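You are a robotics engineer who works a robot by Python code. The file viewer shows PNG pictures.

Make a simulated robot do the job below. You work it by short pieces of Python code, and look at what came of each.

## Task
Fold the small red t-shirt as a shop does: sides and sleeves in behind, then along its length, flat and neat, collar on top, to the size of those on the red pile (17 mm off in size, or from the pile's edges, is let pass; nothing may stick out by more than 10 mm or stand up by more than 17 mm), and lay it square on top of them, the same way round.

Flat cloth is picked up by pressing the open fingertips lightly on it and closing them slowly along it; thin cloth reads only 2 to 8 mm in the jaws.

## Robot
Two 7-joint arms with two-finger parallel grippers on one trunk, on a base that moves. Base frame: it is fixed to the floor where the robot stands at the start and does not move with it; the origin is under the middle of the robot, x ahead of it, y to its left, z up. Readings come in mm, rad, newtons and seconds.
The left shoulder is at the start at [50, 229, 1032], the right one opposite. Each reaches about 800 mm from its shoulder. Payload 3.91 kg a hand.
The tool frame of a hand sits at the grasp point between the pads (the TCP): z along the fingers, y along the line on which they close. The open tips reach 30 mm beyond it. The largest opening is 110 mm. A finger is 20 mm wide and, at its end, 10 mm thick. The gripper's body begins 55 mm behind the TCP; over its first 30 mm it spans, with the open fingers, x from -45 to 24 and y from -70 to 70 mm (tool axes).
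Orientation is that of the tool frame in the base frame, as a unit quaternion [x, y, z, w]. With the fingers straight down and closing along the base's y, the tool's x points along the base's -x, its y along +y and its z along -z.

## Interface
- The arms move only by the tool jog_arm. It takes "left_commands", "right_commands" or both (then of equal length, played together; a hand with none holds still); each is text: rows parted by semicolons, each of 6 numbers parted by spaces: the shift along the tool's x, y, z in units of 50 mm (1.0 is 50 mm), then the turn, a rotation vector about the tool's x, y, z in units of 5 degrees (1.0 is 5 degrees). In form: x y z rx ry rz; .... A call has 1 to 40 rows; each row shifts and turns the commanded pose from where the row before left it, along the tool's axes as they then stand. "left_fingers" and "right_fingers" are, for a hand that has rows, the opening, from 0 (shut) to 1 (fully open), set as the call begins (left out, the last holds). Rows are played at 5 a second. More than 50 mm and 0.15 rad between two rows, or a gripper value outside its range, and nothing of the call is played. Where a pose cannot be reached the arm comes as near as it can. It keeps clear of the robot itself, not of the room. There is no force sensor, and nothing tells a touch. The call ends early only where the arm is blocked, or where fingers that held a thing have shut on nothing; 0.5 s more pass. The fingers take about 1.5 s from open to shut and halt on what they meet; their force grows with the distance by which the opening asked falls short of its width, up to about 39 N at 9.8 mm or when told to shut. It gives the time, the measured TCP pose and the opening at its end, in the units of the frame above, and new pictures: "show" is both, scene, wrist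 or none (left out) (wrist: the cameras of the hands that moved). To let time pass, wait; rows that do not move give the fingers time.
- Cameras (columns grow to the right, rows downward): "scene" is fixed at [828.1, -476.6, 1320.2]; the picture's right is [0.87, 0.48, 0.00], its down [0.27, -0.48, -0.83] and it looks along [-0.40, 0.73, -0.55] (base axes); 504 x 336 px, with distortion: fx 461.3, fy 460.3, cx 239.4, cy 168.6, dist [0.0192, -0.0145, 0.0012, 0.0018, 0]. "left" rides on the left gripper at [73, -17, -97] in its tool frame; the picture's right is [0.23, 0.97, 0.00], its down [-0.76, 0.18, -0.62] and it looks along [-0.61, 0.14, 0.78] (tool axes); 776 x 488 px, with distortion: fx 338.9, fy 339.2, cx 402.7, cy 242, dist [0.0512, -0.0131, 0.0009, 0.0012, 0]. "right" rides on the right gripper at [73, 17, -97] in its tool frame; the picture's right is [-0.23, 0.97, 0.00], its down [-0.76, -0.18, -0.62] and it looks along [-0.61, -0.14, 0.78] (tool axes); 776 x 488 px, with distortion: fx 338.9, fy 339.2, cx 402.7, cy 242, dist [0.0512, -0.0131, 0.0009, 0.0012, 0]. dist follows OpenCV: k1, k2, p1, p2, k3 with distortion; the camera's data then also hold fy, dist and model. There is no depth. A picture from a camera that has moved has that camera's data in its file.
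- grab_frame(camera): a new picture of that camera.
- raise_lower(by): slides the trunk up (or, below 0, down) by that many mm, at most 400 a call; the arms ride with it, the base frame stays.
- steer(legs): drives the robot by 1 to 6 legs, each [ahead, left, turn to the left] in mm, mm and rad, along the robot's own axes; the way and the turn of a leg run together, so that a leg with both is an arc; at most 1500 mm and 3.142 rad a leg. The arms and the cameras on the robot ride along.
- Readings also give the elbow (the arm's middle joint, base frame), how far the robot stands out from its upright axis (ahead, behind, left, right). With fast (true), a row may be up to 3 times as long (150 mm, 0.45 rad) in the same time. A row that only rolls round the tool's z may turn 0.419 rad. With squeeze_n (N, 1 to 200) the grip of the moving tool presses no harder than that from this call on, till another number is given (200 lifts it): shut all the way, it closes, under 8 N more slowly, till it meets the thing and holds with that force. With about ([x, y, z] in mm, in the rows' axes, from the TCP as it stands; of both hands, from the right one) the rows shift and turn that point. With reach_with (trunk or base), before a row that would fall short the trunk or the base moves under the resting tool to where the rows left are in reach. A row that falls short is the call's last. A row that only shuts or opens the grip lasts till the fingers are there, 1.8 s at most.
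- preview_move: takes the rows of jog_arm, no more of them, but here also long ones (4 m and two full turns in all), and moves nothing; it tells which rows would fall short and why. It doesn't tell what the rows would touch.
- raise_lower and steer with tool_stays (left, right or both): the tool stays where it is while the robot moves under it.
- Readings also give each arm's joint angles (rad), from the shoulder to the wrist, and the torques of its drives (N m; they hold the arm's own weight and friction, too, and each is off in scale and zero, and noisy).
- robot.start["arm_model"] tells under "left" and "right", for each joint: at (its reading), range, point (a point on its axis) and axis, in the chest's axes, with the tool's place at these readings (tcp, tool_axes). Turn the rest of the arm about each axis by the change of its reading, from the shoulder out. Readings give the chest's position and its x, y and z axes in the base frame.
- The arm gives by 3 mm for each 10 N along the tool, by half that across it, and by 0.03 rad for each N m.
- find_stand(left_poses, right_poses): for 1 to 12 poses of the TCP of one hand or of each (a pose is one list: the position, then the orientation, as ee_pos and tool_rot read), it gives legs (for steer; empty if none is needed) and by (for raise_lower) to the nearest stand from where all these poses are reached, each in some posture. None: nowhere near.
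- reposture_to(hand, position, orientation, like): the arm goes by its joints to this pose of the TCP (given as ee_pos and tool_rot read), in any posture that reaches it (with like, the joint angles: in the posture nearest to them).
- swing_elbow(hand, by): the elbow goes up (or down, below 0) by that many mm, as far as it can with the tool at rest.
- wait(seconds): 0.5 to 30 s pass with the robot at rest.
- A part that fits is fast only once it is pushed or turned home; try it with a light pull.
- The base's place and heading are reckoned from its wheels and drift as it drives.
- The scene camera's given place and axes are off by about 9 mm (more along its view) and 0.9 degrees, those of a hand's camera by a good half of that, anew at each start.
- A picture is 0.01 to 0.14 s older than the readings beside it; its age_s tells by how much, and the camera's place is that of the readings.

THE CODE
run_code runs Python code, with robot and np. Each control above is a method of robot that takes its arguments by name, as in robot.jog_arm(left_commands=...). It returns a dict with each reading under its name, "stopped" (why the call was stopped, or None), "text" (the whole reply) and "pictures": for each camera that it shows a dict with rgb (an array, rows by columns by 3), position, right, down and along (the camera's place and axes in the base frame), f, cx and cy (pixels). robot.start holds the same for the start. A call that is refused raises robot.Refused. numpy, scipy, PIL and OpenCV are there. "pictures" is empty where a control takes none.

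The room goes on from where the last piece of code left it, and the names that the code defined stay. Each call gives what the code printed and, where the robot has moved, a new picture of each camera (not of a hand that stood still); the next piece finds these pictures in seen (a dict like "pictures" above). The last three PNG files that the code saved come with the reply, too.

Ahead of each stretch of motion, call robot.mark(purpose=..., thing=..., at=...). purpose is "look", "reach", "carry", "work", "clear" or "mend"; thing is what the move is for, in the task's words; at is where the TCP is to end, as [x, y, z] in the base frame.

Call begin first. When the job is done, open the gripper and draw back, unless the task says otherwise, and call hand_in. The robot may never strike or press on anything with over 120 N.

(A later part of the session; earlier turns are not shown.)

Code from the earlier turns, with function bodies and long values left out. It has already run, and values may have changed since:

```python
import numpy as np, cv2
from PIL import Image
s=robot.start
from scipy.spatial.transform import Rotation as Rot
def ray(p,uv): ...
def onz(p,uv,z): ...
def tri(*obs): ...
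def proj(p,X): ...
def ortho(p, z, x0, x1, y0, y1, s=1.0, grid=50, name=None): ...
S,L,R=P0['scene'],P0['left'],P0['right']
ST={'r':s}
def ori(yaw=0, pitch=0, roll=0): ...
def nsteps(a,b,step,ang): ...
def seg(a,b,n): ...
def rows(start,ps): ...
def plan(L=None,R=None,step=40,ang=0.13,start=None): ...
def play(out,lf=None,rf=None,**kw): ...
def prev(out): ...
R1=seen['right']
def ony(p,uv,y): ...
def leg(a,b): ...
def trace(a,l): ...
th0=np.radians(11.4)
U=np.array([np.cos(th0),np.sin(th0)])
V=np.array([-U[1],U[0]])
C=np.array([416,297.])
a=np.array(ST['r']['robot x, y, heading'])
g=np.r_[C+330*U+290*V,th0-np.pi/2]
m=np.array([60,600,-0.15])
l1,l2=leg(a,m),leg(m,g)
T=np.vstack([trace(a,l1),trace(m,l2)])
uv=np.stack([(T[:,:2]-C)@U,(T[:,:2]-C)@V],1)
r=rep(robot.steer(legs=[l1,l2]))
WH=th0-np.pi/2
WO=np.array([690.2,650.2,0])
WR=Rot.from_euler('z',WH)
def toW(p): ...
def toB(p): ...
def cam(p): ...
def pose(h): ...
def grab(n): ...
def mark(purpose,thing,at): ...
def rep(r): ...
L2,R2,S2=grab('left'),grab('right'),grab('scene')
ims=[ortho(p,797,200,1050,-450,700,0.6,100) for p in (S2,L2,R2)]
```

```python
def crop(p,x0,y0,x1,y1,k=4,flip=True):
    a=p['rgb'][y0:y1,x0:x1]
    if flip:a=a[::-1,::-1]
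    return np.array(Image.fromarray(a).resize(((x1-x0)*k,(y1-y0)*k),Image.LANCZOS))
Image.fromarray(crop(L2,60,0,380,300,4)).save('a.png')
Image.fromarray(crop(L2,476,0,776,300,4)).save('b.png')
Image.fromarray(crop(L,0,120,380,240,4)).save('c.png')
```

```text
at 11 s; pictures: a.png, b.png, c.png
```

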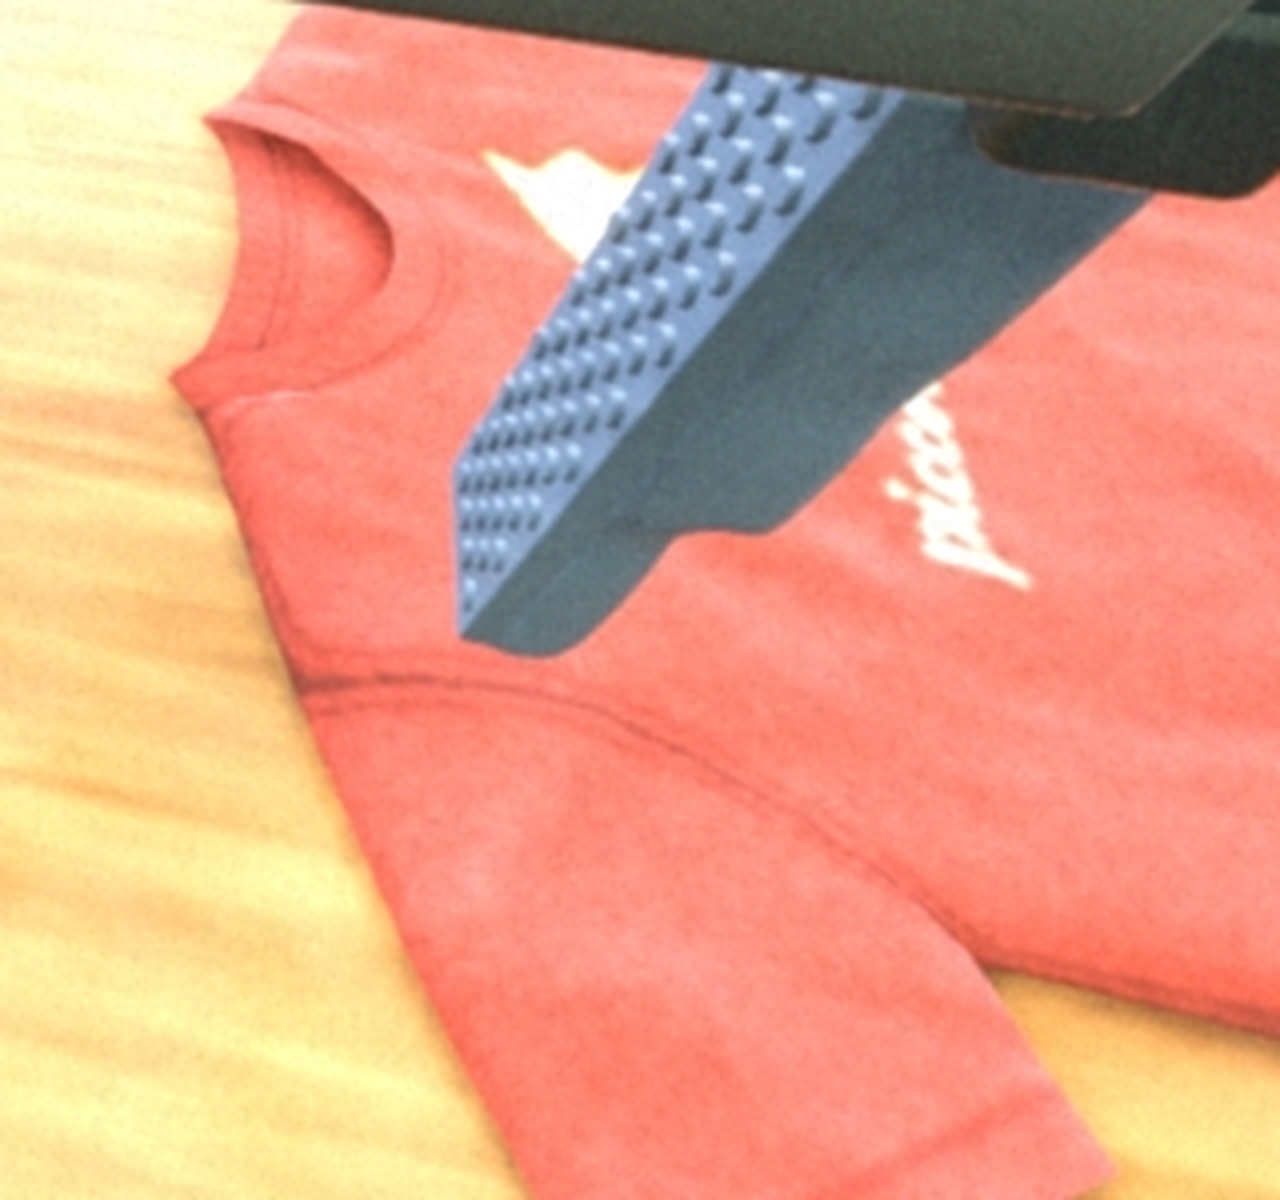

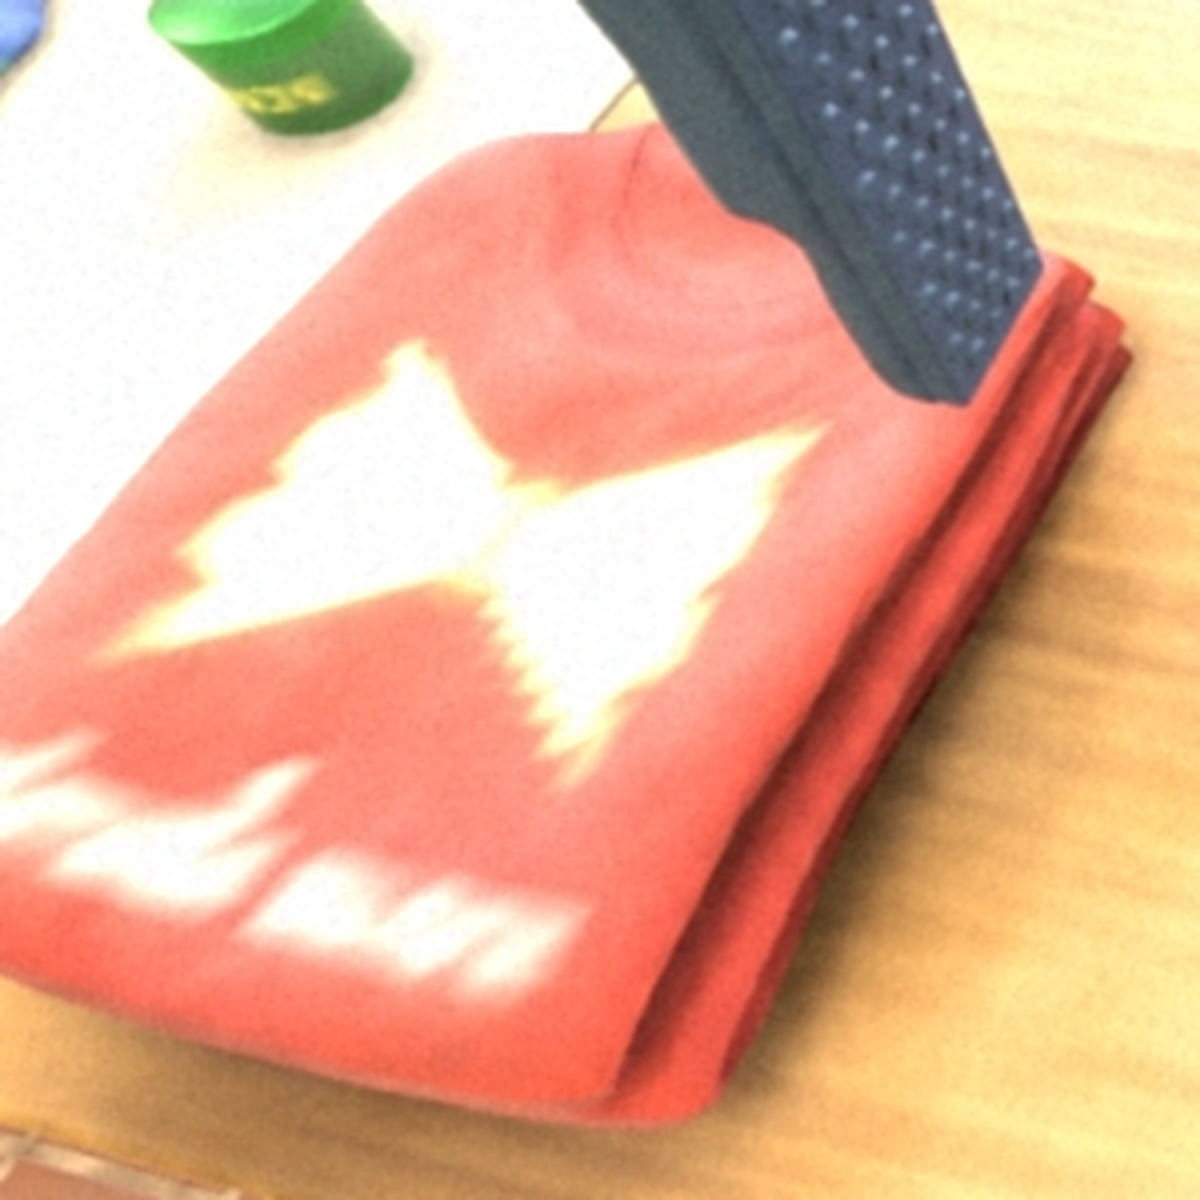

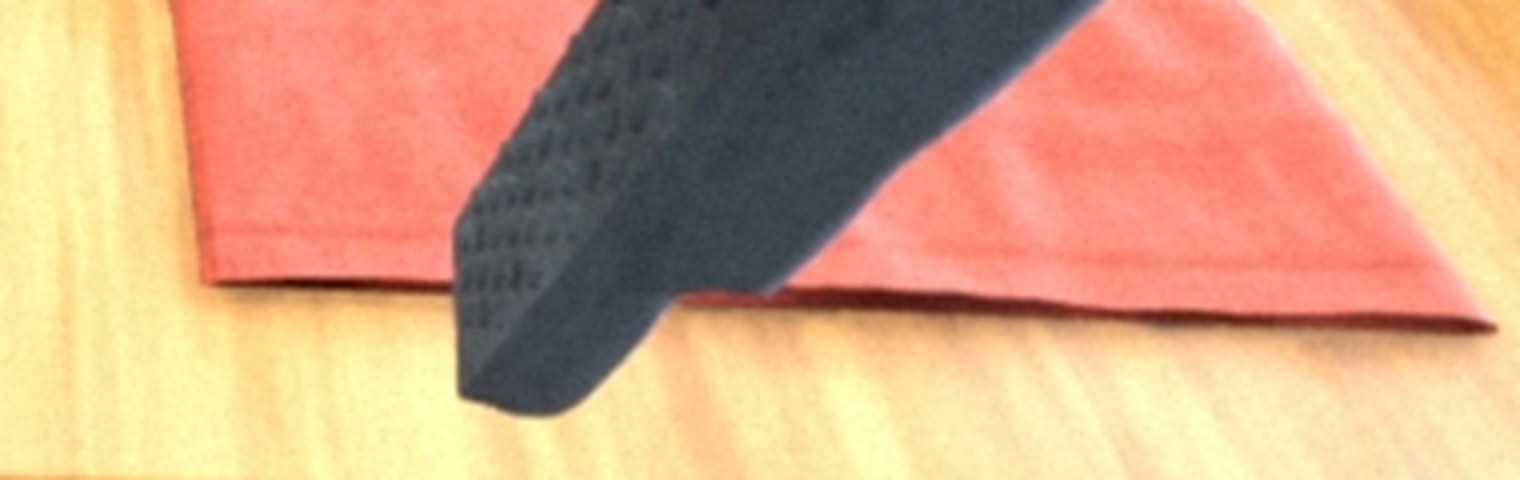

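```python
import time
AM=s['arm_model']
def fk(h,q):
    m=AM[h];Rm=np.eye(3);t=np.zeros(3);pts=[];ax=[]
    for i in range(7):
        a=np.array(m['axis'][i]);a/=np.linalg.norm(a);p=np.array(m['point'][i])
        pts.append(Rm@p+t);ax.append(Rm@a)
        Ri=Rot.from_rotvec(a*(q[i]-m['at'][i])).as_matrix()
        t=Rm@(p-Ri@p)+t;Rm=Rm@Ri
    return Rm@np.array(m['tcp'])+t,Rm@np.array(m['tool_axes']).T,np.array(pts),np.array(ax)
def ik(h,p,Rt,q0,it=60):
    q=np.array(q0,float);rg=np.array(AM[h]['range']);mid=rg.mean(1);sp=rg[:,1]-rg[:,0];Rt=Rt.as_matrix()
    for k in range(it):
        x,Rm,pts,ax=fk(h,q)
        e=np.r_[(p-x)/300,Rot.from_matrix(Rt@Rm.T).as_rotvec()]
        J=np.vstack([np.cross(ax,x-pts).T/300,ax.T])
        Ji=J.T@np.linalg.inv(J@J.T+1e-3*np.eye(6))
        g=-((q-mid)/(sp/2))**7*0.15 if k<it-10 else np.zeros(7)
        dq=Ji@e+(np.eye(7)-Ji@J)@g
        q=np.clip(q+dq*min(1,0.3/max(1e-9,np.abs(dq).max())),rg[:,0]+.03,rg[:,1]-.03)
    x,Rm,pts,ax=fk(h,q)
    return q,np.linalg.norm(p-x),pts
CM={'left':(np.array([73,-17,-97.]),),'right':(np.array([73,17,-97.]),)}
for h,p in(('left',L2),('right',R2)):
    x,w=pose(h);CM[h]=(w.inv().apply(p['position']-x),*[w.inv().apply(p[k]) for k in('right','down','along')]);print(h,CM[h])
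def vcam(h,x,w):
    q=dict(L2);q['position']=np.array(x)+w.apply(CM[h][0])
    for i,k in enumerate(('right','down','along')):q[k]=w.apply(CM[h][i+1])
    return q
for n,p,uv in [('collar near',L2,(337,205)),('collar far',L2,(328.5,270)),('shoulder near',L2,(305,127)),('armpit near',L2,(133,58)),('sleeve low near',L2,(100,7)),
  ('hem far',R2,(320,119)),('armpit far',R2,(468,86)),('sleeve low far',R2,(461,105)),('sleeve top far',R2,(510,114)),('table far corner',R2,(337,185))]:
    print(n,onz(p,uv,799).round(1))
print('pile corners (L2,R1 no common frame)')
pile=np.array([[297,370,842],[297,555,842],[515,555,842],[515,370,842]])
for x,w in [([430,270,1090],ori(90)),([420,300,1100],ori(90))]:
    print(proj(vcam('left',x,w),pile).round())
print(ori(90).apply([1,0,0]))
```

```text
left (array([ 74.10952539, -16.41251585, -96.17742755]), array([0.22756001, 0.97372769, 0.00149717]), array([-0.76038709,  0.17866315, -0.62441104]), array([-0.60834002,  0.14097898,  0.78113266]))
right (array([ 73.07066659,  18.19060539, -97.72594108]), array([-2.26892158e-01,  9.73866852e-01,  5.94482510e-04]), array([-0.76177157, -0.17708459, -0.6230568 ]), array([-0.60668004, -0.14180788,  0.78213014]))
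collar near [528.5 189.3 799. ]
collar far [632.9 191.2 799. ]
shoulder near [447.1 148.5 799. ]
armpit near [424.6   5.7 799. ]
sleeve low near [392.7  -9.9 799. ]
hem far [ 761.3 -252.8  799. ]
armpit far [763.3   5.3 799. ]
sleeve low far [801.1  -7.1 799. ]
sleeve top far [850.6  82.4 799. ]
table far corner [ 960.2 -296.4  799. ]
pile corners (L2,R1 no common frame)
[[494. 194.]
 [446. 299.]
 [297. 275.]
 [304. 153.]]
[[495. 165.]
 [445. 279.]
 [292. 253.]
 [297. 120.]]
[-2.22044605e-16 -1.00000000e+00  0.00000000e+00]
at 11 s; pictures: none, as the robot has not moved
```

```python
Lw=[([397,246,1050],ori(30)),([414,263,1070],ori(60)),([430,280,1090],ori(90))]
Rw=[([460,-135,1160],ori(-90,8)),([485,-180,1100],ori(-180)),([510,-215,1050],ori(-270))]
o=plan(L=Lw,R=Rw,ang=0.147);print(len(o['left']));prev(o)
```

```text
34
every row is in reach
at 11 s; pictures: scene
```

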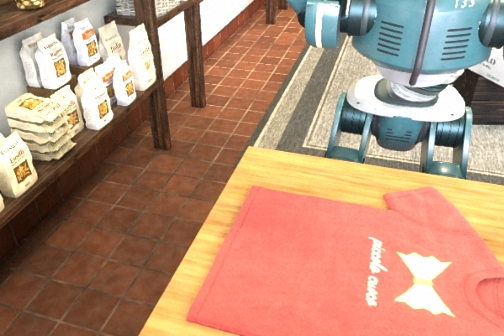

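```python
mark('reach','small red t-shirt',[510,-215,1050])
r=play(o)
L3,R3=grab('left'),grab('right')
ortho(L3,842,250,600,300,650,2.5,50,'a.png');ortho(R3,799,250,950,-330,600,1.2,50,'b.png');
```

```text
t 18.6 stopped: None
  left [ 430.3  279.4 1089.7] z [-0.002  0.    -1.   ] y [-1.     0.001  0.002] w 110.0 q [2.456, 0.803, -2.037, 1.562, -0.99, 1.792, -0.909] elb [ 191.  445. 1204.]
  right [ 510.5 -214.7 1050.2] z [-0.002 -0.002 -1.   ] y [-1.     0.003  0.002] w 110.0 q [2.368, 0.548, -2.206, 1.339, -0.902, 1.602, 2.175] elb [ 255. -371. 1220.]
  base [ 0.1 -0.   0. ] 1.31 chest [-1.6000e+00  1.0000e+00  1.0328e+03]
at 19 s; pictures: scene, right, left, a.png, b.png
```

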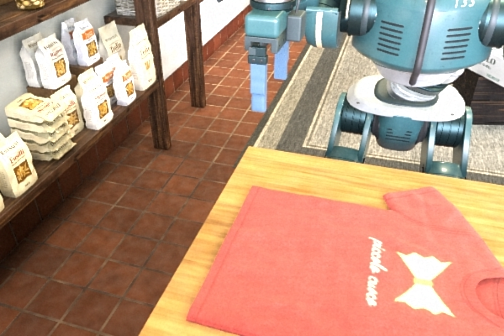

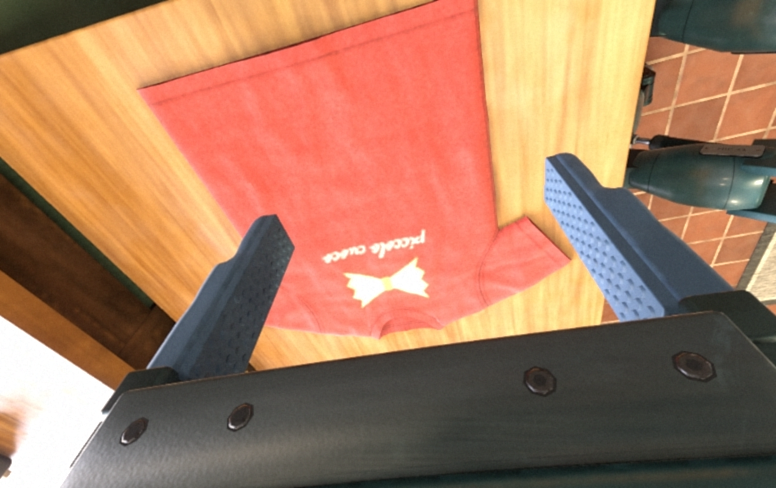

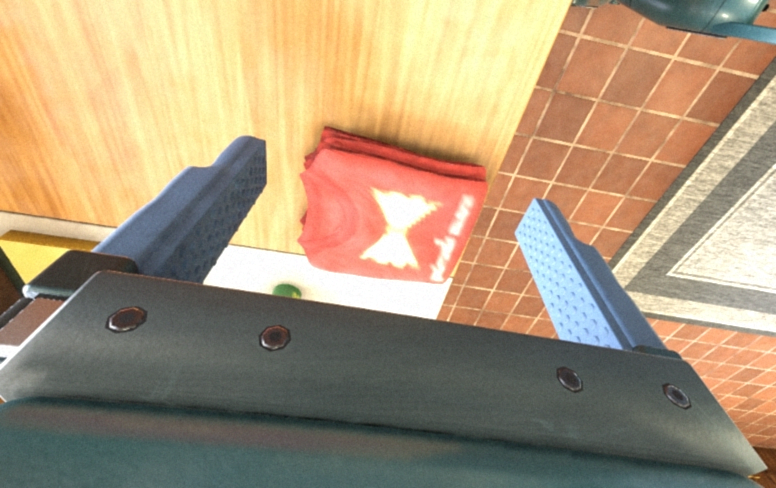

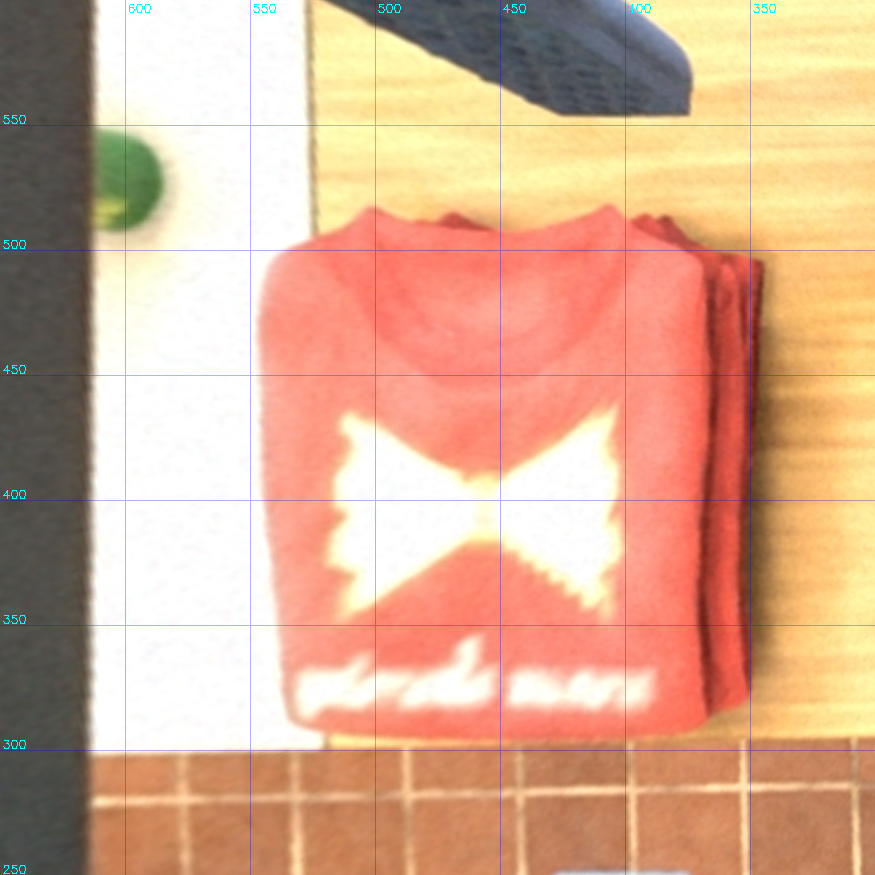

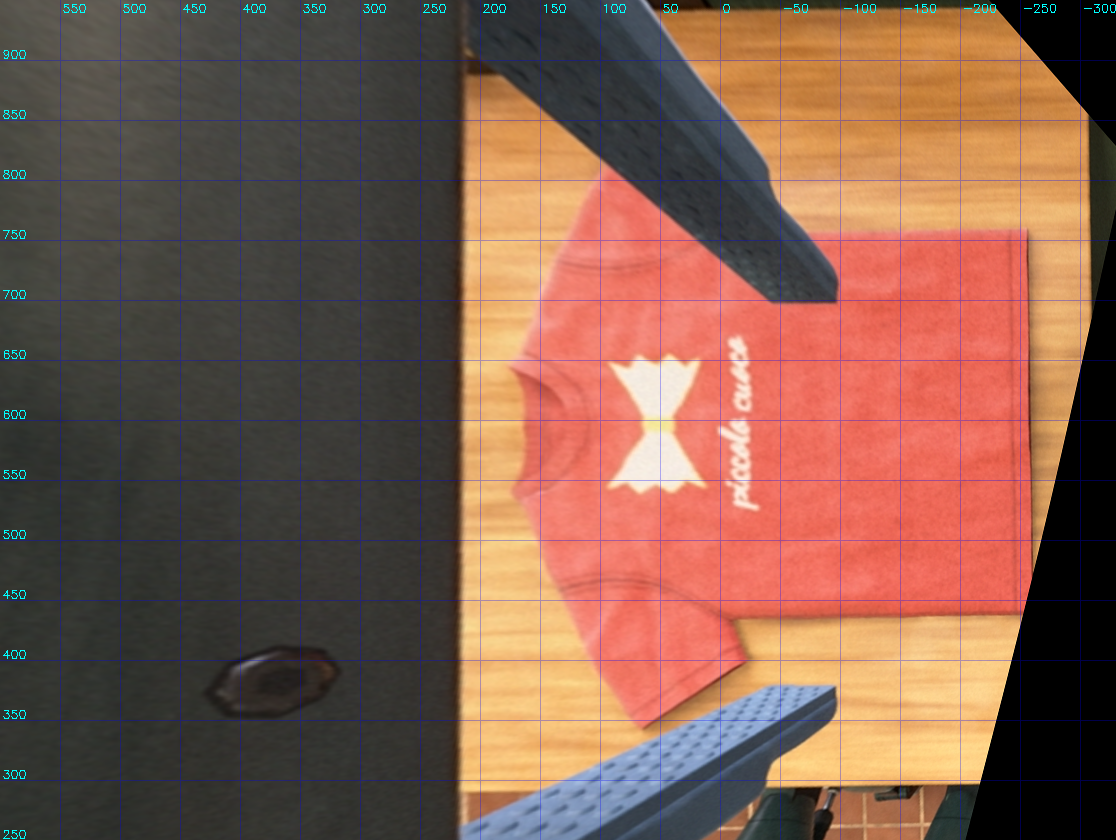

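```python
VW={'S':S2,'L0':cam(L),'R0':cam(R),'R1':cam(R1),'L2':L2,'R2':R2,'L3':L3,'R3':R3}
PT={'hemF':(759,-256),'hemN':(438,-260),'slvLN':(398,-23),'slvTN':(342,64),'pitN':(434,-11),'colN':(540,174),'colF':(644,177),'knot':(596,51),'p':(527,-31),'slvLF':(796,-20),'slvTF':(848,66),'tabN':(297,-310),'tabF':(942,-305)}
off={'S':(-8,-28),'L0':(0,-30),'R0':(10,-25),'R1':(15,-20),'L2':(-10,15),'R2':(5,10),'L3':(0,0),'R3':(0,0)}
vis={'S':['hemF','hemN','slvLN','slvTN','pitN','knot','p','tabN'],'L0':['hemF','hemN','tabN'],'R0':['hemF','hemN','knot','slvLF','tabF','slvTN'],
'R1':['slvLN','slvTN','pitN','colN','colF','knot','p','slvLF','slvTF','tabF'],'L2':['pitN','colN','colF','p'],'R2':['hemF','slvLF','slvTF','tabF'],'R3':['hemF','slvLN','slvTN','pitN','colN','colF','knot','p']}
items=[(v,n) for v in vis for n in vis[v]];tiles=[]
for v,n in items:
    c=np.array(PT[n])+off[v]
    im=ortho(VW[v],799,c[0]-30,c[0]+30,c[1]-30,c[1]+30,3,0)[:180,:180].copy()
    for k in range(0,180,30):
        for j in range(0,180,30): cv2.circle(im,(k,j),1,(0,0,255),-1)
    cv2.circle(im,(90,90),3,(0,0,255),1);cv2.putText(im,v+' '+n,(2,14),0,.5,(0,0,0),2);cv2.putText(im,v+' '+n,(2,14),0,.5,(255,255,255),1)
    tiles.append(np.pad(im,((0,20),(0,20),(0,0))))
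while len(tiles)%8:tiles.append(tiles[0]*0)
Image.fromarray(np.vstack([np.hstack(tiles[i:i+8]) for i in range(0,len(tiles),8)])).save('a.png')
tips=np.array([[10,-55,30],[-10,-55,30],[10,55,30],[-10,55,30.]])
t=[]
for h,p in(('left',L3),('right',R3)):
    x,w=pose(h);uv=proj(p,x+w.apply(tips));print(h,uv.round(1))
    for u in(uv[:2].mean(0),uv[2:].mean(0)):
        x0,y0=int(u[0])-35,int(u[1])-35;print(x0,y0);t.append(crop(p,x0,y0,x0+70,y0+70,6,False))
Image.fromarray(np.hstack(t)).save('b.png')
```

```text
left [[267.2 142.8]
 [268.1 187.8]
 [531.4 199.3]
 [511.5 235.4]]
232 130
486 182
right [[273.1 197.6]
 [292.9 233.4]
 [534.7 141. ]
 [534.1 185.8]]
248 180
499 128
at 19 s; pictures: a.png, b.png
```

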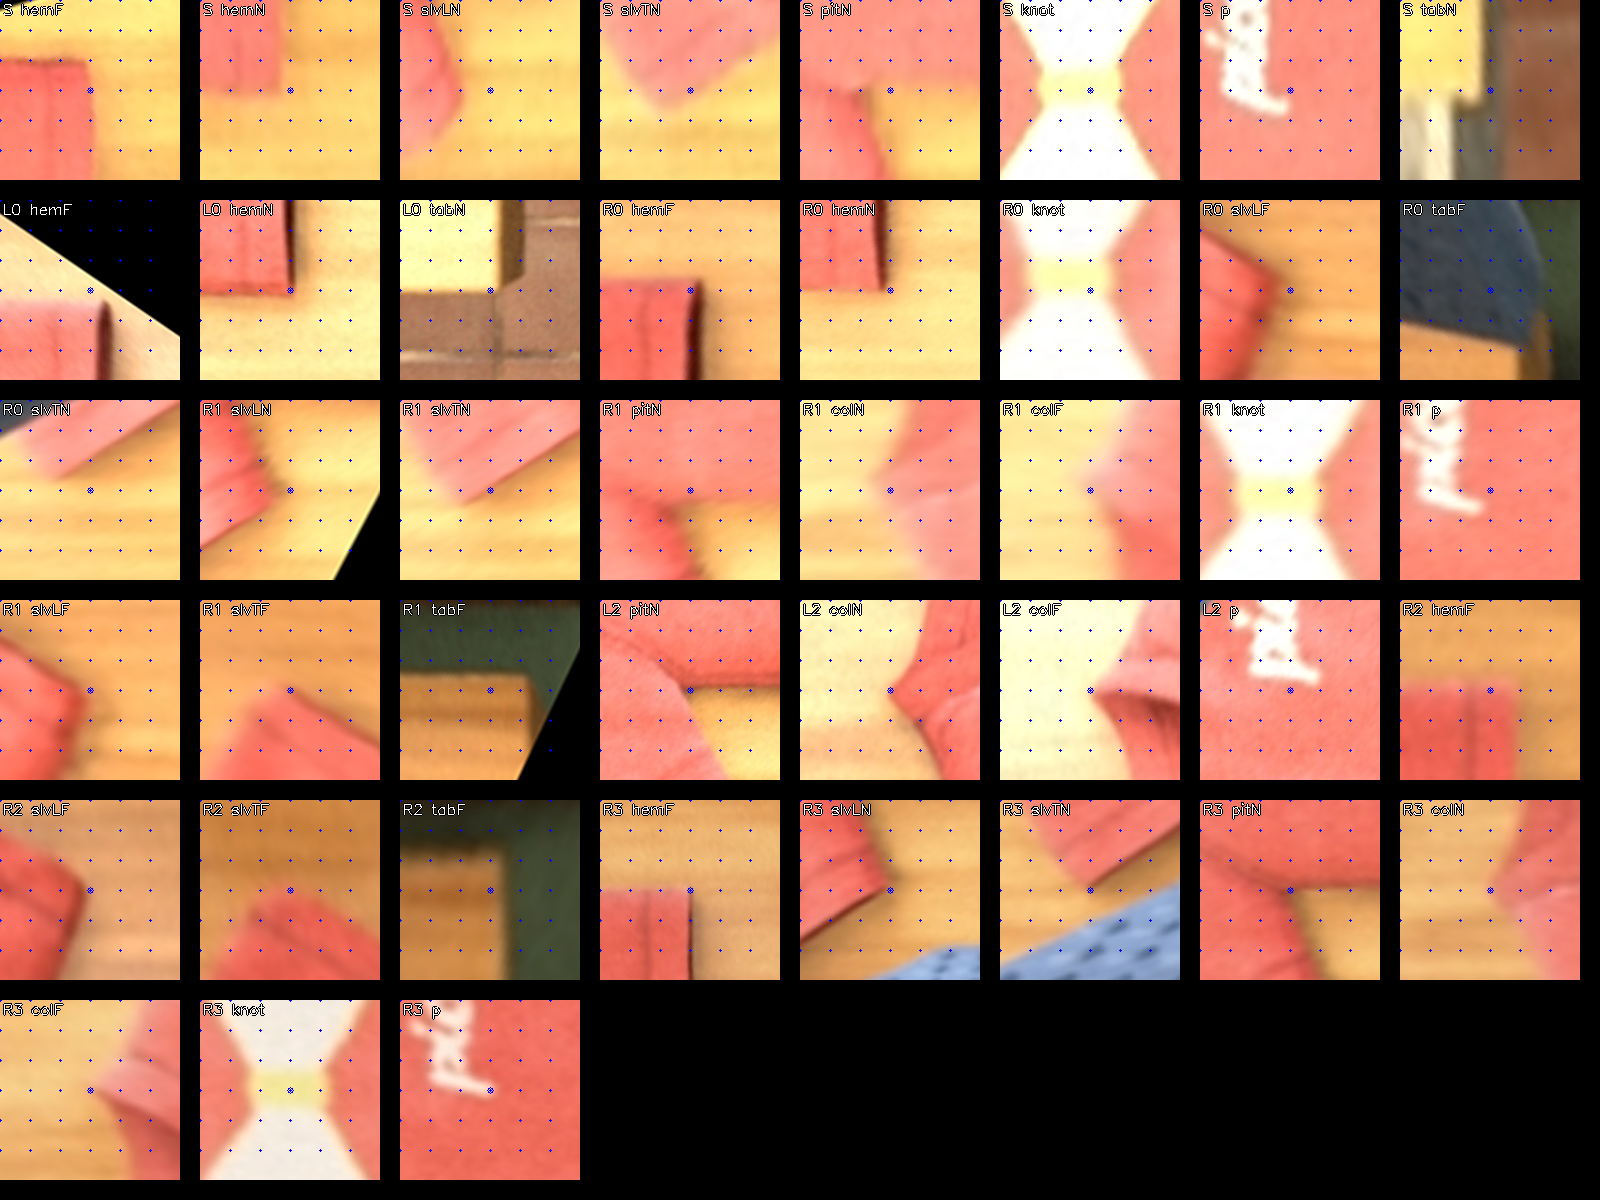

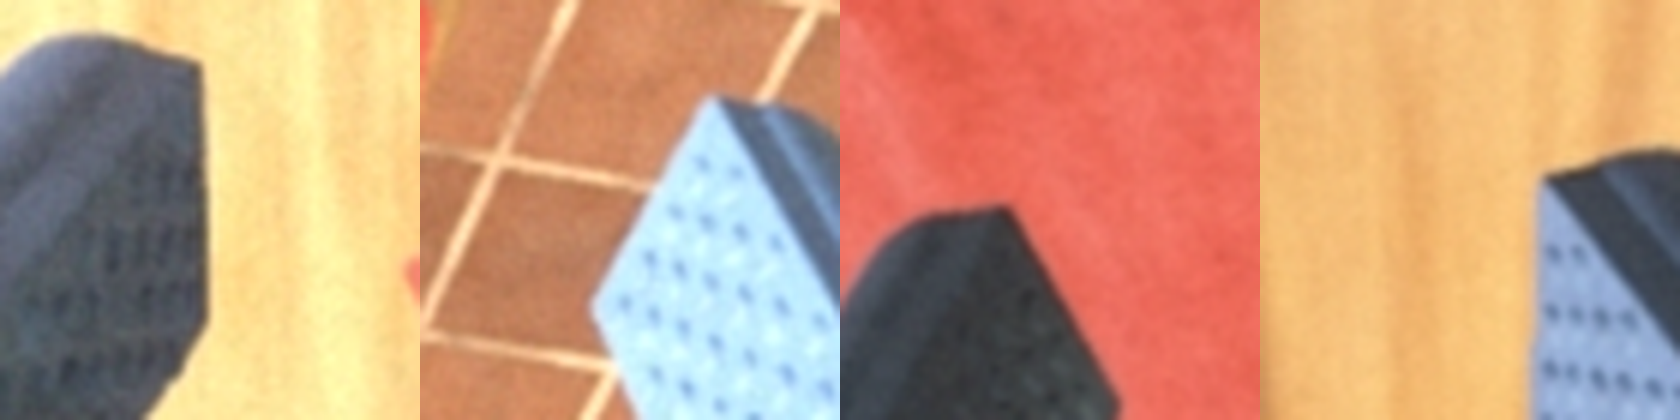

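```python
from scipy.optimize import least_squares
picks=[(89,61),(83,96),(64,103),(62,114),(66,89),(81,88),(87,107),(82,101),
(106,101),(93,96),(99,92),(101,80),(86,90),(70,77),(81,80),None,
(55,81),(76,100),(62,106),(72,104),(72,82),(74,80),(78,96),(81,108),
(86,97),(81,81),(128,76),(85,86),(92,93),(94,95),(118,78),(117,79),
(86,86),(75,85),(103,50),(90,88),(88,91),(84,87),(88,88),(93,90),(97,84),(89,90),(93,93)]
OB=[]
for (v,n),k in zip(items,picks):
    if k is None: continue
    c=np.array(PT[n])+off[v];OB.append((v,n,proj(VW[v],[c[0]+(90-k[1])/3,c[1]+(90-k[0])/3,799])[0]))
for v,z,ks in(('L2',845,[(345,428),(617,425),(338,631),(611,635),(485,527)]),('L3',842,[(345,413),(615,405),(342,616),(610,615),(485,511)])):
    for i,k in enumerate(ks): OB.append((v,'pb%d'%i,proj(VW[v],[600-k[1]/2.5,650-k[0]/2.5,z])[0]))
TIP={'left':np.array([(265.2,140),(266.3,183.2),(534.3,197.3),(514,232.5)]),'right':np.array([(275.2,213.7),(294.3,247.5),(545.3,157),(545,198.5)])}
NOM={'left':np.array([73,-17,-97.]),'right':np.array([73,17,-97.])}
def axes_nom(h):
    sg=1 if h=='left' else -1
    A=np.array([CM[h][1],CM[h][2],CM[h][3]]).T;u,_,vt=np.linalg.svd(A);return u@vt
AN={h:axes_nom(h) for h in NOM}
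def toolof(h,p):
    A=np.array([p['right'],p['down'],p['along']]).T@AN[h].T;w=Rot.from_matrix(A);return p['position']-w.apply(NOM[h]),w
def adj(p,dt,dr):  # change in the camera's own axes
    A=np.array([p['right'],p['down'],p['along']]).T;q=dict(p);q['position']=p['position']+A@dt
    B=A@Rot.from_rotvec(np.radians(dr)).as_matrix();q['right'],q['down'],q['along']=B.T;return q
def shiftw(p,d,piv=np.array([600,0,800.])):
    r_=Rot.from_euler('z',d[2],degrees=True);q=dict(p);q['position']=r_.apply(p['position']-piv)+piv+[d[0],d[1],0]
    for k in('right','down','along'):q[k]=r_.apply(p[k])
    return q
names=sorted({n for _,n,_ in OB});hv=[v for v in VW if v!='S']
X0={n:(np.r_[PT[n],800] if n in PT else np.array([400,455,842.])) for n in names}
def unpack(x):
    mo={'L':x[0:6],'R':x[6:12],'S':x[12:18]};od=x[18:21];zt=x[21];pv=x[22:22+6*len(hv)].reshape(-1,6);P=x[22+6*len(hv):].reshape(-1,3)
    cs={}
    for v,p in VW.items():
        m=mo[v[0]]+(pv[hv.index(v)] if v!='S' else 0);q=adj(p,m[:3],m[3:])
        cs[v]=shiftw(q,od) if v in('S','L0','R0','R1') else q
    return mo,od,zt,pv,dict(zip(names,P)),cs
def res(x):
    mo,od,zt,pv,P,cs=unpack(x);o=[]
    for v,n,uv in OB:o+=list((proj(cs[v],P[n])[0]-uv)/0.8)
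    for h,k in(('left','L'),('right','R')):
        p=dict(L2);p['position']=NOM[h];p['right'],p['down'],p['along']=AN[h].T
        o+=list(((proj(adj(p,mo[k][:3],mo[k][3:]),tips)-TIP[h])/1.2).ravel())
        o+=list(mo[k]/[4,4,4,.5,.5,.5])
    o+=list(mo['S']/[7,7,10,.8,.8,.8]);o+=list((pv/[1.5,1.5,1.5,.2,.2,.2]).ravel())
    for n in names:
        if n[:3]=='tab':o.append((P[n][2]-zt)/.3)
        elif n in('knot','p'):o.append((P[n][2]-zt-5)/2.5)
        elif n[:2]!='pb':o.append((P[n][2]-zt-3)/2)
    return np.array(o)
x0=np.r_[np.zeros(18),0,25,0,797,np.zeros(6*len(hv)),np.concatenate([X0[n] for n in names])]
f=least_squares(res,x0);mo,od,zt,pv,P,cs=unpack(f.x);sd=np.sqrt(np.diag(np.linalg.inv(f.jac.T@f.jac)))
np.set_printoptions(suppress=True,precision=2,linewidth=160)
print('rms',np.sqrt(np.mean(f.fun**2)),mo,od,'zt',zt,sd[21]);print(pv)
for i,n in enumerate(names):print(n,P[n],sd[22+6*len(hv)+3*i:][:3])
print(f.fun[2*len(OB):2*len(OB)+28])
```

```text
rms 0.5016145620951252 {'L': array([ 0.79,  0.31,  3.41, -0.14, -0.12,  0.14]), 'R': array([-1.97, -4.67,  4.02,  0.42,  0.01, -0.07]), 'S': array([  2.04,   6.18, -14.39,  -0.95,  -0.09,   0.75])} [-7.98 22.47  1.12] zt 778.2741778448399 2.659363933925372
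[[-0.52 -0.41  0.09  0.05 -0.07  0.09]
 [ 0.88  0.23 -0.01  0.02  0.04 -0.01]
 [-0.05 -0.36 -0.42  0.13  0.05 -0.1 ]
 [ 0.01 -0.3   0.84  0.   -0.01  0.03]
 [-0.05 -0.69 -0.06  0.11 -0.05 -0.03]
 [ 0.19 -0.02 -0.37 -0.03  0.03  0.01]
 [-0.14  1.1  -1.12 -0.21  0.01 -0.05]]
colF [651.58 189.7  780.49] [2.92 2.09 2.96]
colN [543.3  187.82 779.91] [2.4  1.89 2.91]
hemF [ 771.28 -257.43  781.67] [2.9  2.09 2.73]
hemN [ 437.85 -261.77  780.79] [2.23 2.27 2.66]
knot [599.55  56.51 785.13] [2.26 2.13 2.84]
p [528.41 -30.26 787.55] [1.92 1.73 2.65]
pb0 [433.95 515.44 840.03] [2.67 7.09 7.57]
pb1 [436.8  409.19 835.47] [2.44 4.37 6.98]
pb2 [352.1  518.32 839.8 ] [1.94 7.47 7.83]
pb3 [351.04 412.97 833.52] [1.68 4.73 7.48]
pb4 [394.29 460.51 838.39] [2.02 5.7  7.32]
pitN [433.45  -2.86 780.66] [1.75 1.79 2.59]
slvLF [803.82  -9.34 781.9 ] [3.16 2.34 2.95]
slvLN [396.58 -15.74 781.15] [1.95 2.13 2.9 ]
slvTF [859.24  82.02 780.73] [3.82 2.77 3.12]
slvTN [339.44  72.01 783.41] [2.22 2.57 2.97]
tabF [ 969.48 -306.04  778.24] [3.99 3.15 2.68]
tabN [ 291.56 -316.72  778.23] [2.64 2.89 2.68]
[-0.03 -0.74  0.19  1.57  0.01 -0.97 -0.09  0.4   0.2   0.08  0.85 -0.28 -0.25  0.28  0.05 -1.54  0.73  0.19  0.05 -0.82 -0.94  2.02 -0.49 -1.17  1.01  0.84
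  0.01 -0.14]
at 19 s; pictures: none, as the robot has not moved
```

```python
MO={'left':mo['L'].copy(),'right':mo['R'].copy(),'scene':mo['S'].copy()};OD=od.copy()
def raw(n): return cam(robot.grab_frame(camera=n)['pictures'][n])
def fix(n,p):
    q=adj(p,MO[n][:3],MO[n][3:]);return shiftw(q,OD) if n=='scene' else q
def grab(n): return fix(n,raw(n))
a=ortho(cs['L3'],831,270,560,320,590,2.8,20);b=ortho(cs['L2'],831,270,560,320,590,2.8,20)
Image.fromarray(np.hstack([a,b])).save('a.png')
ortho(cs['R3'],782,270,900,-330,250,1.7,50,'b.png');
```

```text
at 19 s; pictures: a.png, b.png
```

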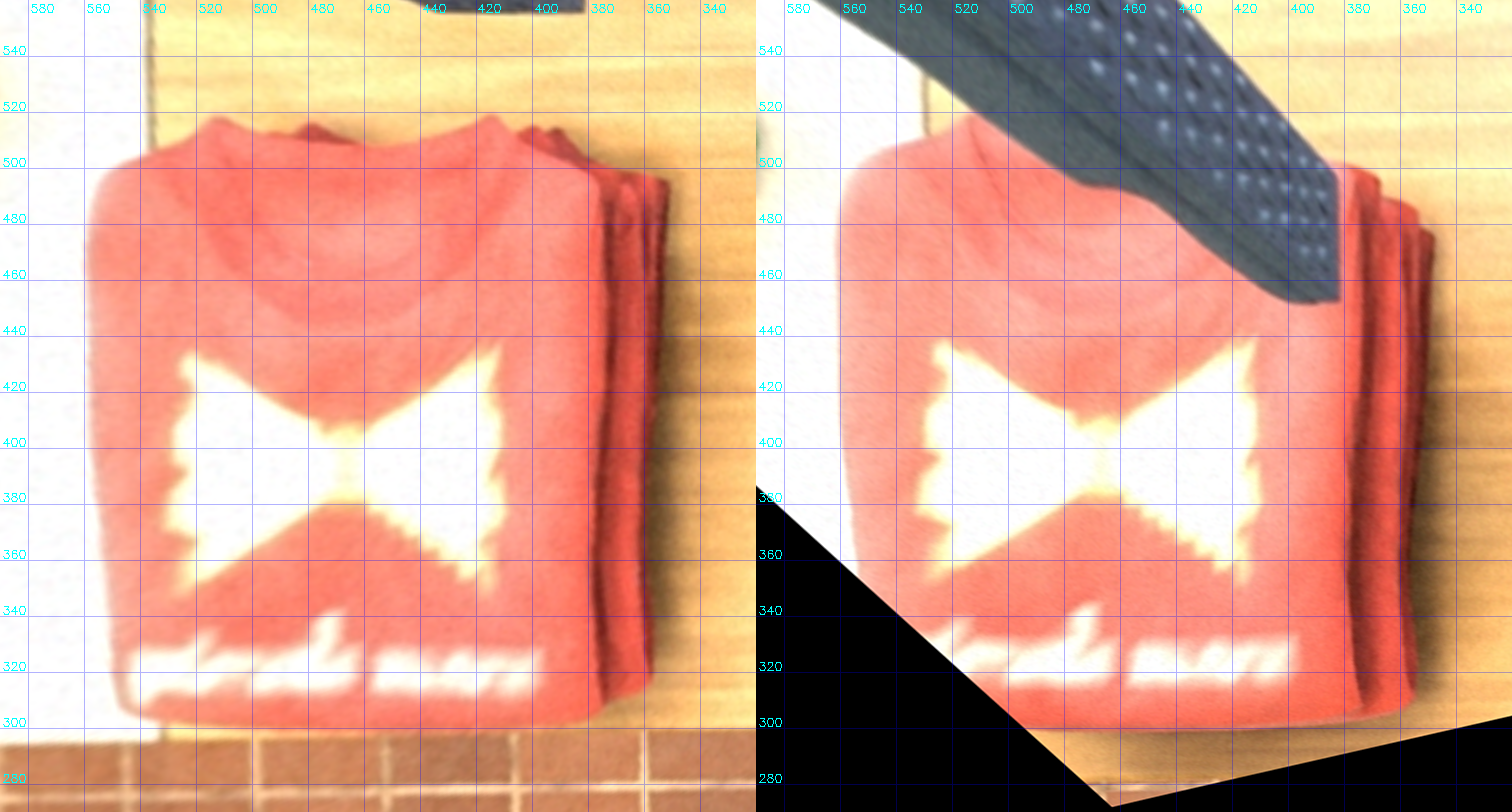

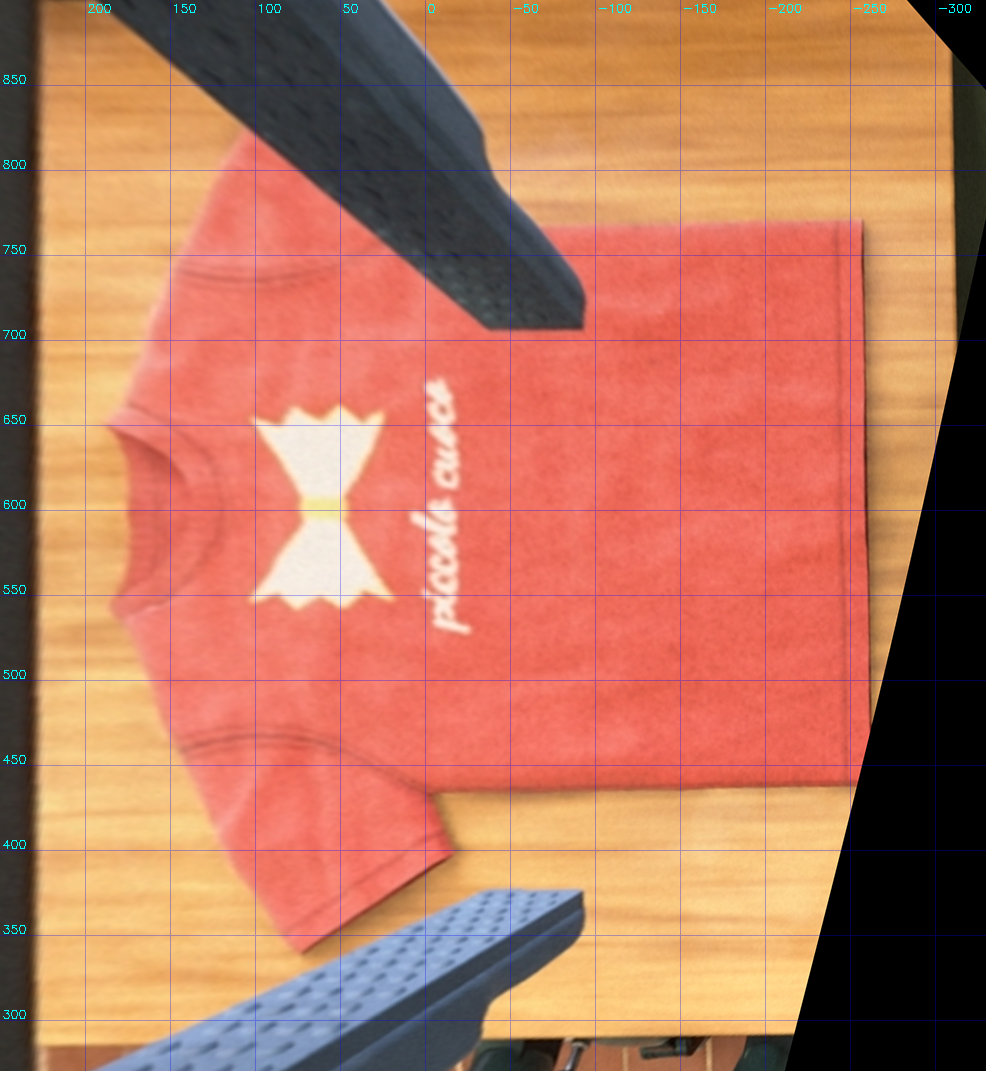

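```python
gL=np.array([506,143.]);gR=np.array([512.5,-247.]);wG=ori(90.9)
o=plan(L=[([*gL,880],wG)],R=[([*gR,880],wG)],step=40)
mark('reach','small red t-shirt',[*gL,808])
r=play(o,lf=0.4,rf=0.4);print(r['left_joint torques'],r['right_joint torques'])
L4r,R4r=raw('left'),raw('right');L4,R4=fix('left',L4r),fix('right',R4r)
a=ortho(L4,782,400,700,50,350,2.5,20);b=ortho(R4,782,400,700,-330,-30,2.5,20)
Image.fromarray(np.hstack([a,b])).save('a.png')
```

```text
t 20.6 stopped: None
  left [506.7 143.3 880.3] z [ 0. -0. -1.] y [-1.   -0.02 -0.  ] w 44.3 q [2.018, 0.443, -2.112, 1.508, -1.133, 1.283, -0.686] elb [ 305.  354. 1147.]
  right [ 512.4 -247.1  880.4] z [-0. -0. -1.] y [-1.   -0.02  0.  ] w 43.6 q [2.058, 0.738, -2.171, 1.562, -1.206, 1.333, 2.241] elb [ 275. -419. 1134.]
  base [ 0.1 -0.   0. ] 1.31 chest [  -1.7    1.3 1031.9]
[11.4, -0.43, 4.96, -2.86, -0.06, -0.25, 0.16] [12.12, -3.06, 5.74, -2.8, -0.13, -0.17, -0.01]
at 21 s; pictures: scene, right, left, a.png
```

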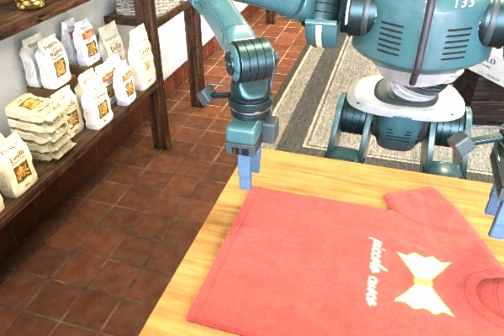

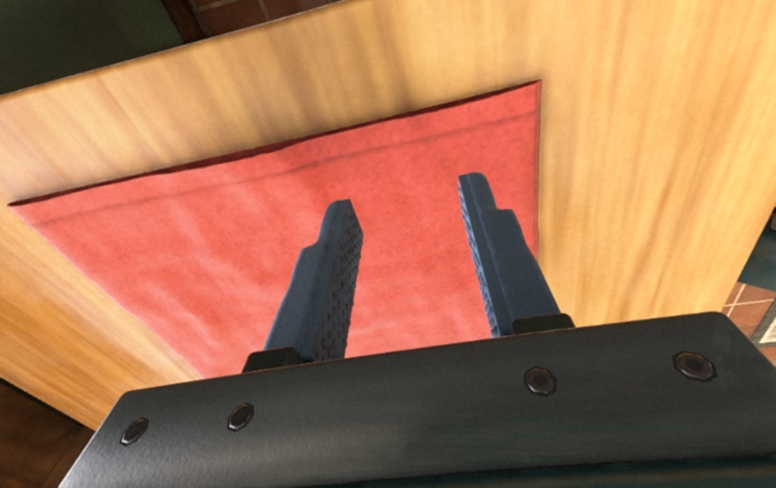

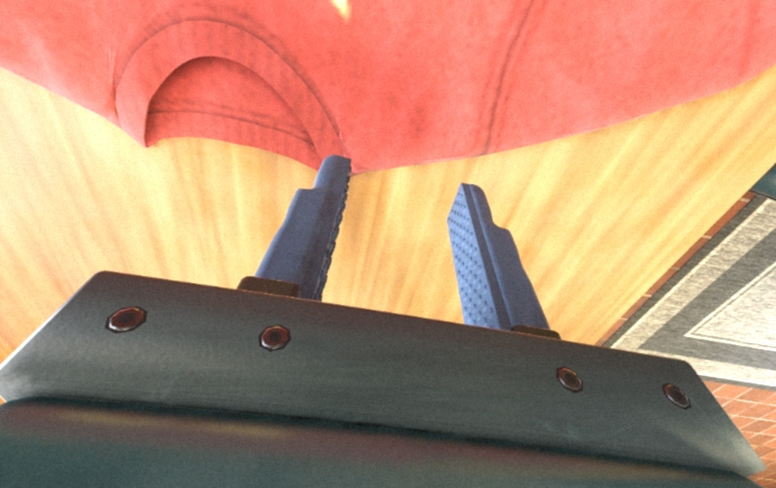

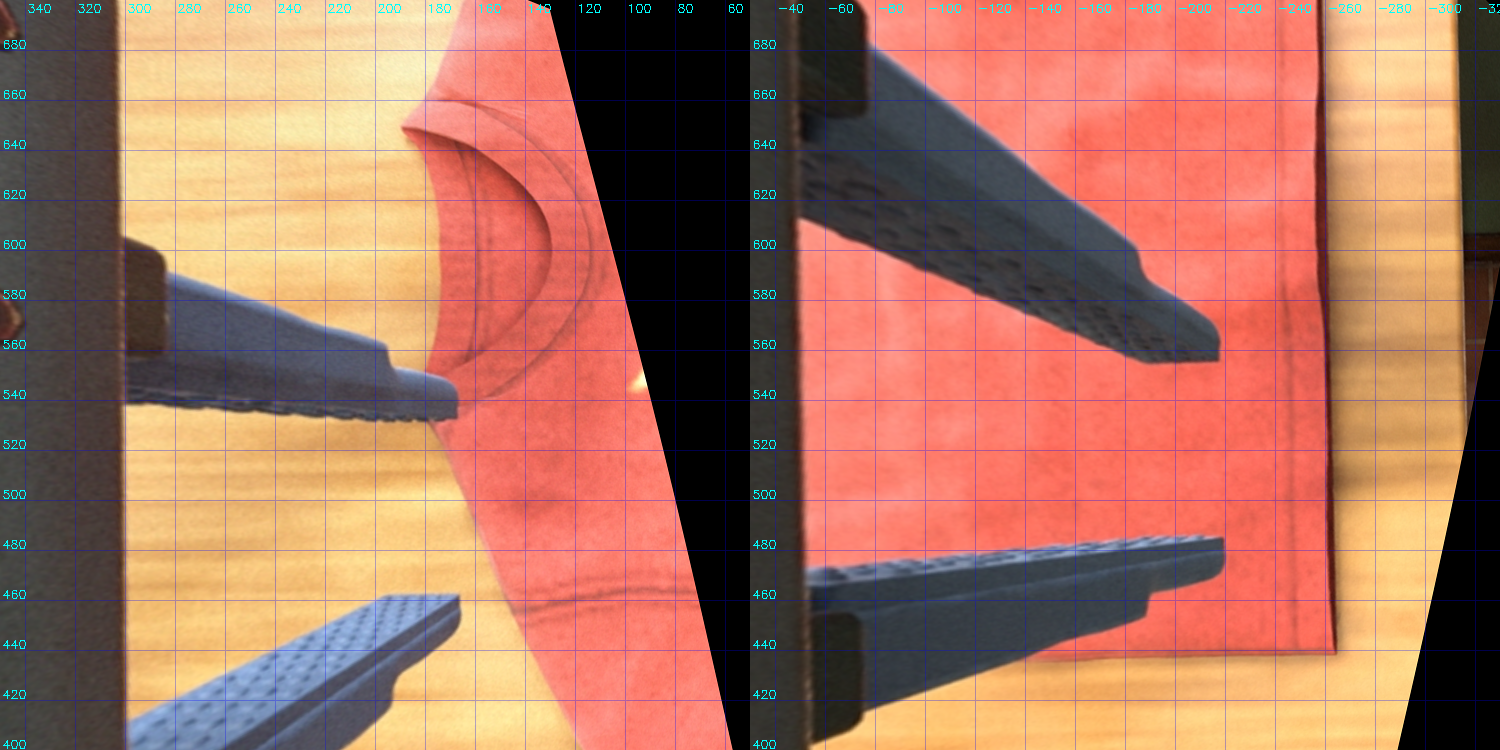

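```python
VW['L4']=L4r;VW['R4']=R4r
OB+=[('L4','colF',proj(L4,[649,189.5,782])[0]),('R4','hemN',proj(R4,[438.6,-264.4,782])[0]),('R4','hemF',np.array([8,205.]))]
hv=[v for v in VW if v!='S']
x0=np.r_[f.x[:22],np.zeros(6*len(hv)),np.concatenate([P[n] for n in names])]
f=least_squares(res,x0);mo,od,zt,pv,P,cs=unpack(f.x);sd=np.sqrt(np.diag(np.linalg.inv(f.jac.T@f.jac)))
print('rms',np.sqrt(np.mean(f.fun**2)),mo,od,'zt',zt,sd[21]);print({n:P[n].round(1) for n in('colF','colN','hemF','hemN')})
MO={'left':mo['L'].copy(),'right':mo['R'].copy(),'scene':mo['S'].copy()};OD=od.copy()
gL=np.array([505.5,146.]);gR=np.array([512.5,-249.])
z1=zt+30+1
r=play(plan(L=[([*gL,z1+15],wG),([*gL,z1],wG)],R=[([*gR,z1+15],wG),([*gR,z1],wG)],step=[30,6]));print(z1,r['left_joint torques'],r['right_joint torques'])
```

```text
rms 0.5030101308541238 {'L': array([ 0.58,  0.45,  3.44, -0.07, -0.05,  0.15]), 'R': array([-1.81, -4.65,  3.97,  0.43, -0.06, -0.03]), 'S': array([  3.25,   6.79, -16.64,  -0.95,  -0.14,   0.76])} [-8.78 21.58  1.39] zt 777.4219756071957 1.9440931070226664
{'colF': array([650.6, 190.2, 779.8]), 'colN': array([542.4, 188. , 779.2]), 'hemF': array([ 772.1, -256.8,  780.3]), 'hemN': array([ 438.2, -263.3,  779.9])}
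t 21.9 stopped: None
  left [506.2 145.9 813.7] z [ 0.01  0.01 -1.  ] y [-1.   -0.01 -0.01] w 44.2 q [1.913, 0.424, -2.18, 1.513, -1.21, 1.152, -0.66] elb [ 318.  349. 1119.]
  right [ 512.7 -249.1  811.4] z [ 0.    0.01 -1.  ] y [-1.   -0.01 -0.  ] w 43.6 q [1.892, 0.752, -2.15, 1.559, -1.316, 1.222, 2.272] elb [ 285. -422. 1097.]
  base [0. 0. 0.] 1.31 chest [  -3.     1.  1032.4]
808.4219756071957 [8.16, -1.21, 3.11, -2.58, -0.05, -0.35, 0.19] [10.04, -2.45, 4.68, -2.0, 0.0, -0.33, -0.08]
at 22 s; pictures: scene, right, left
```

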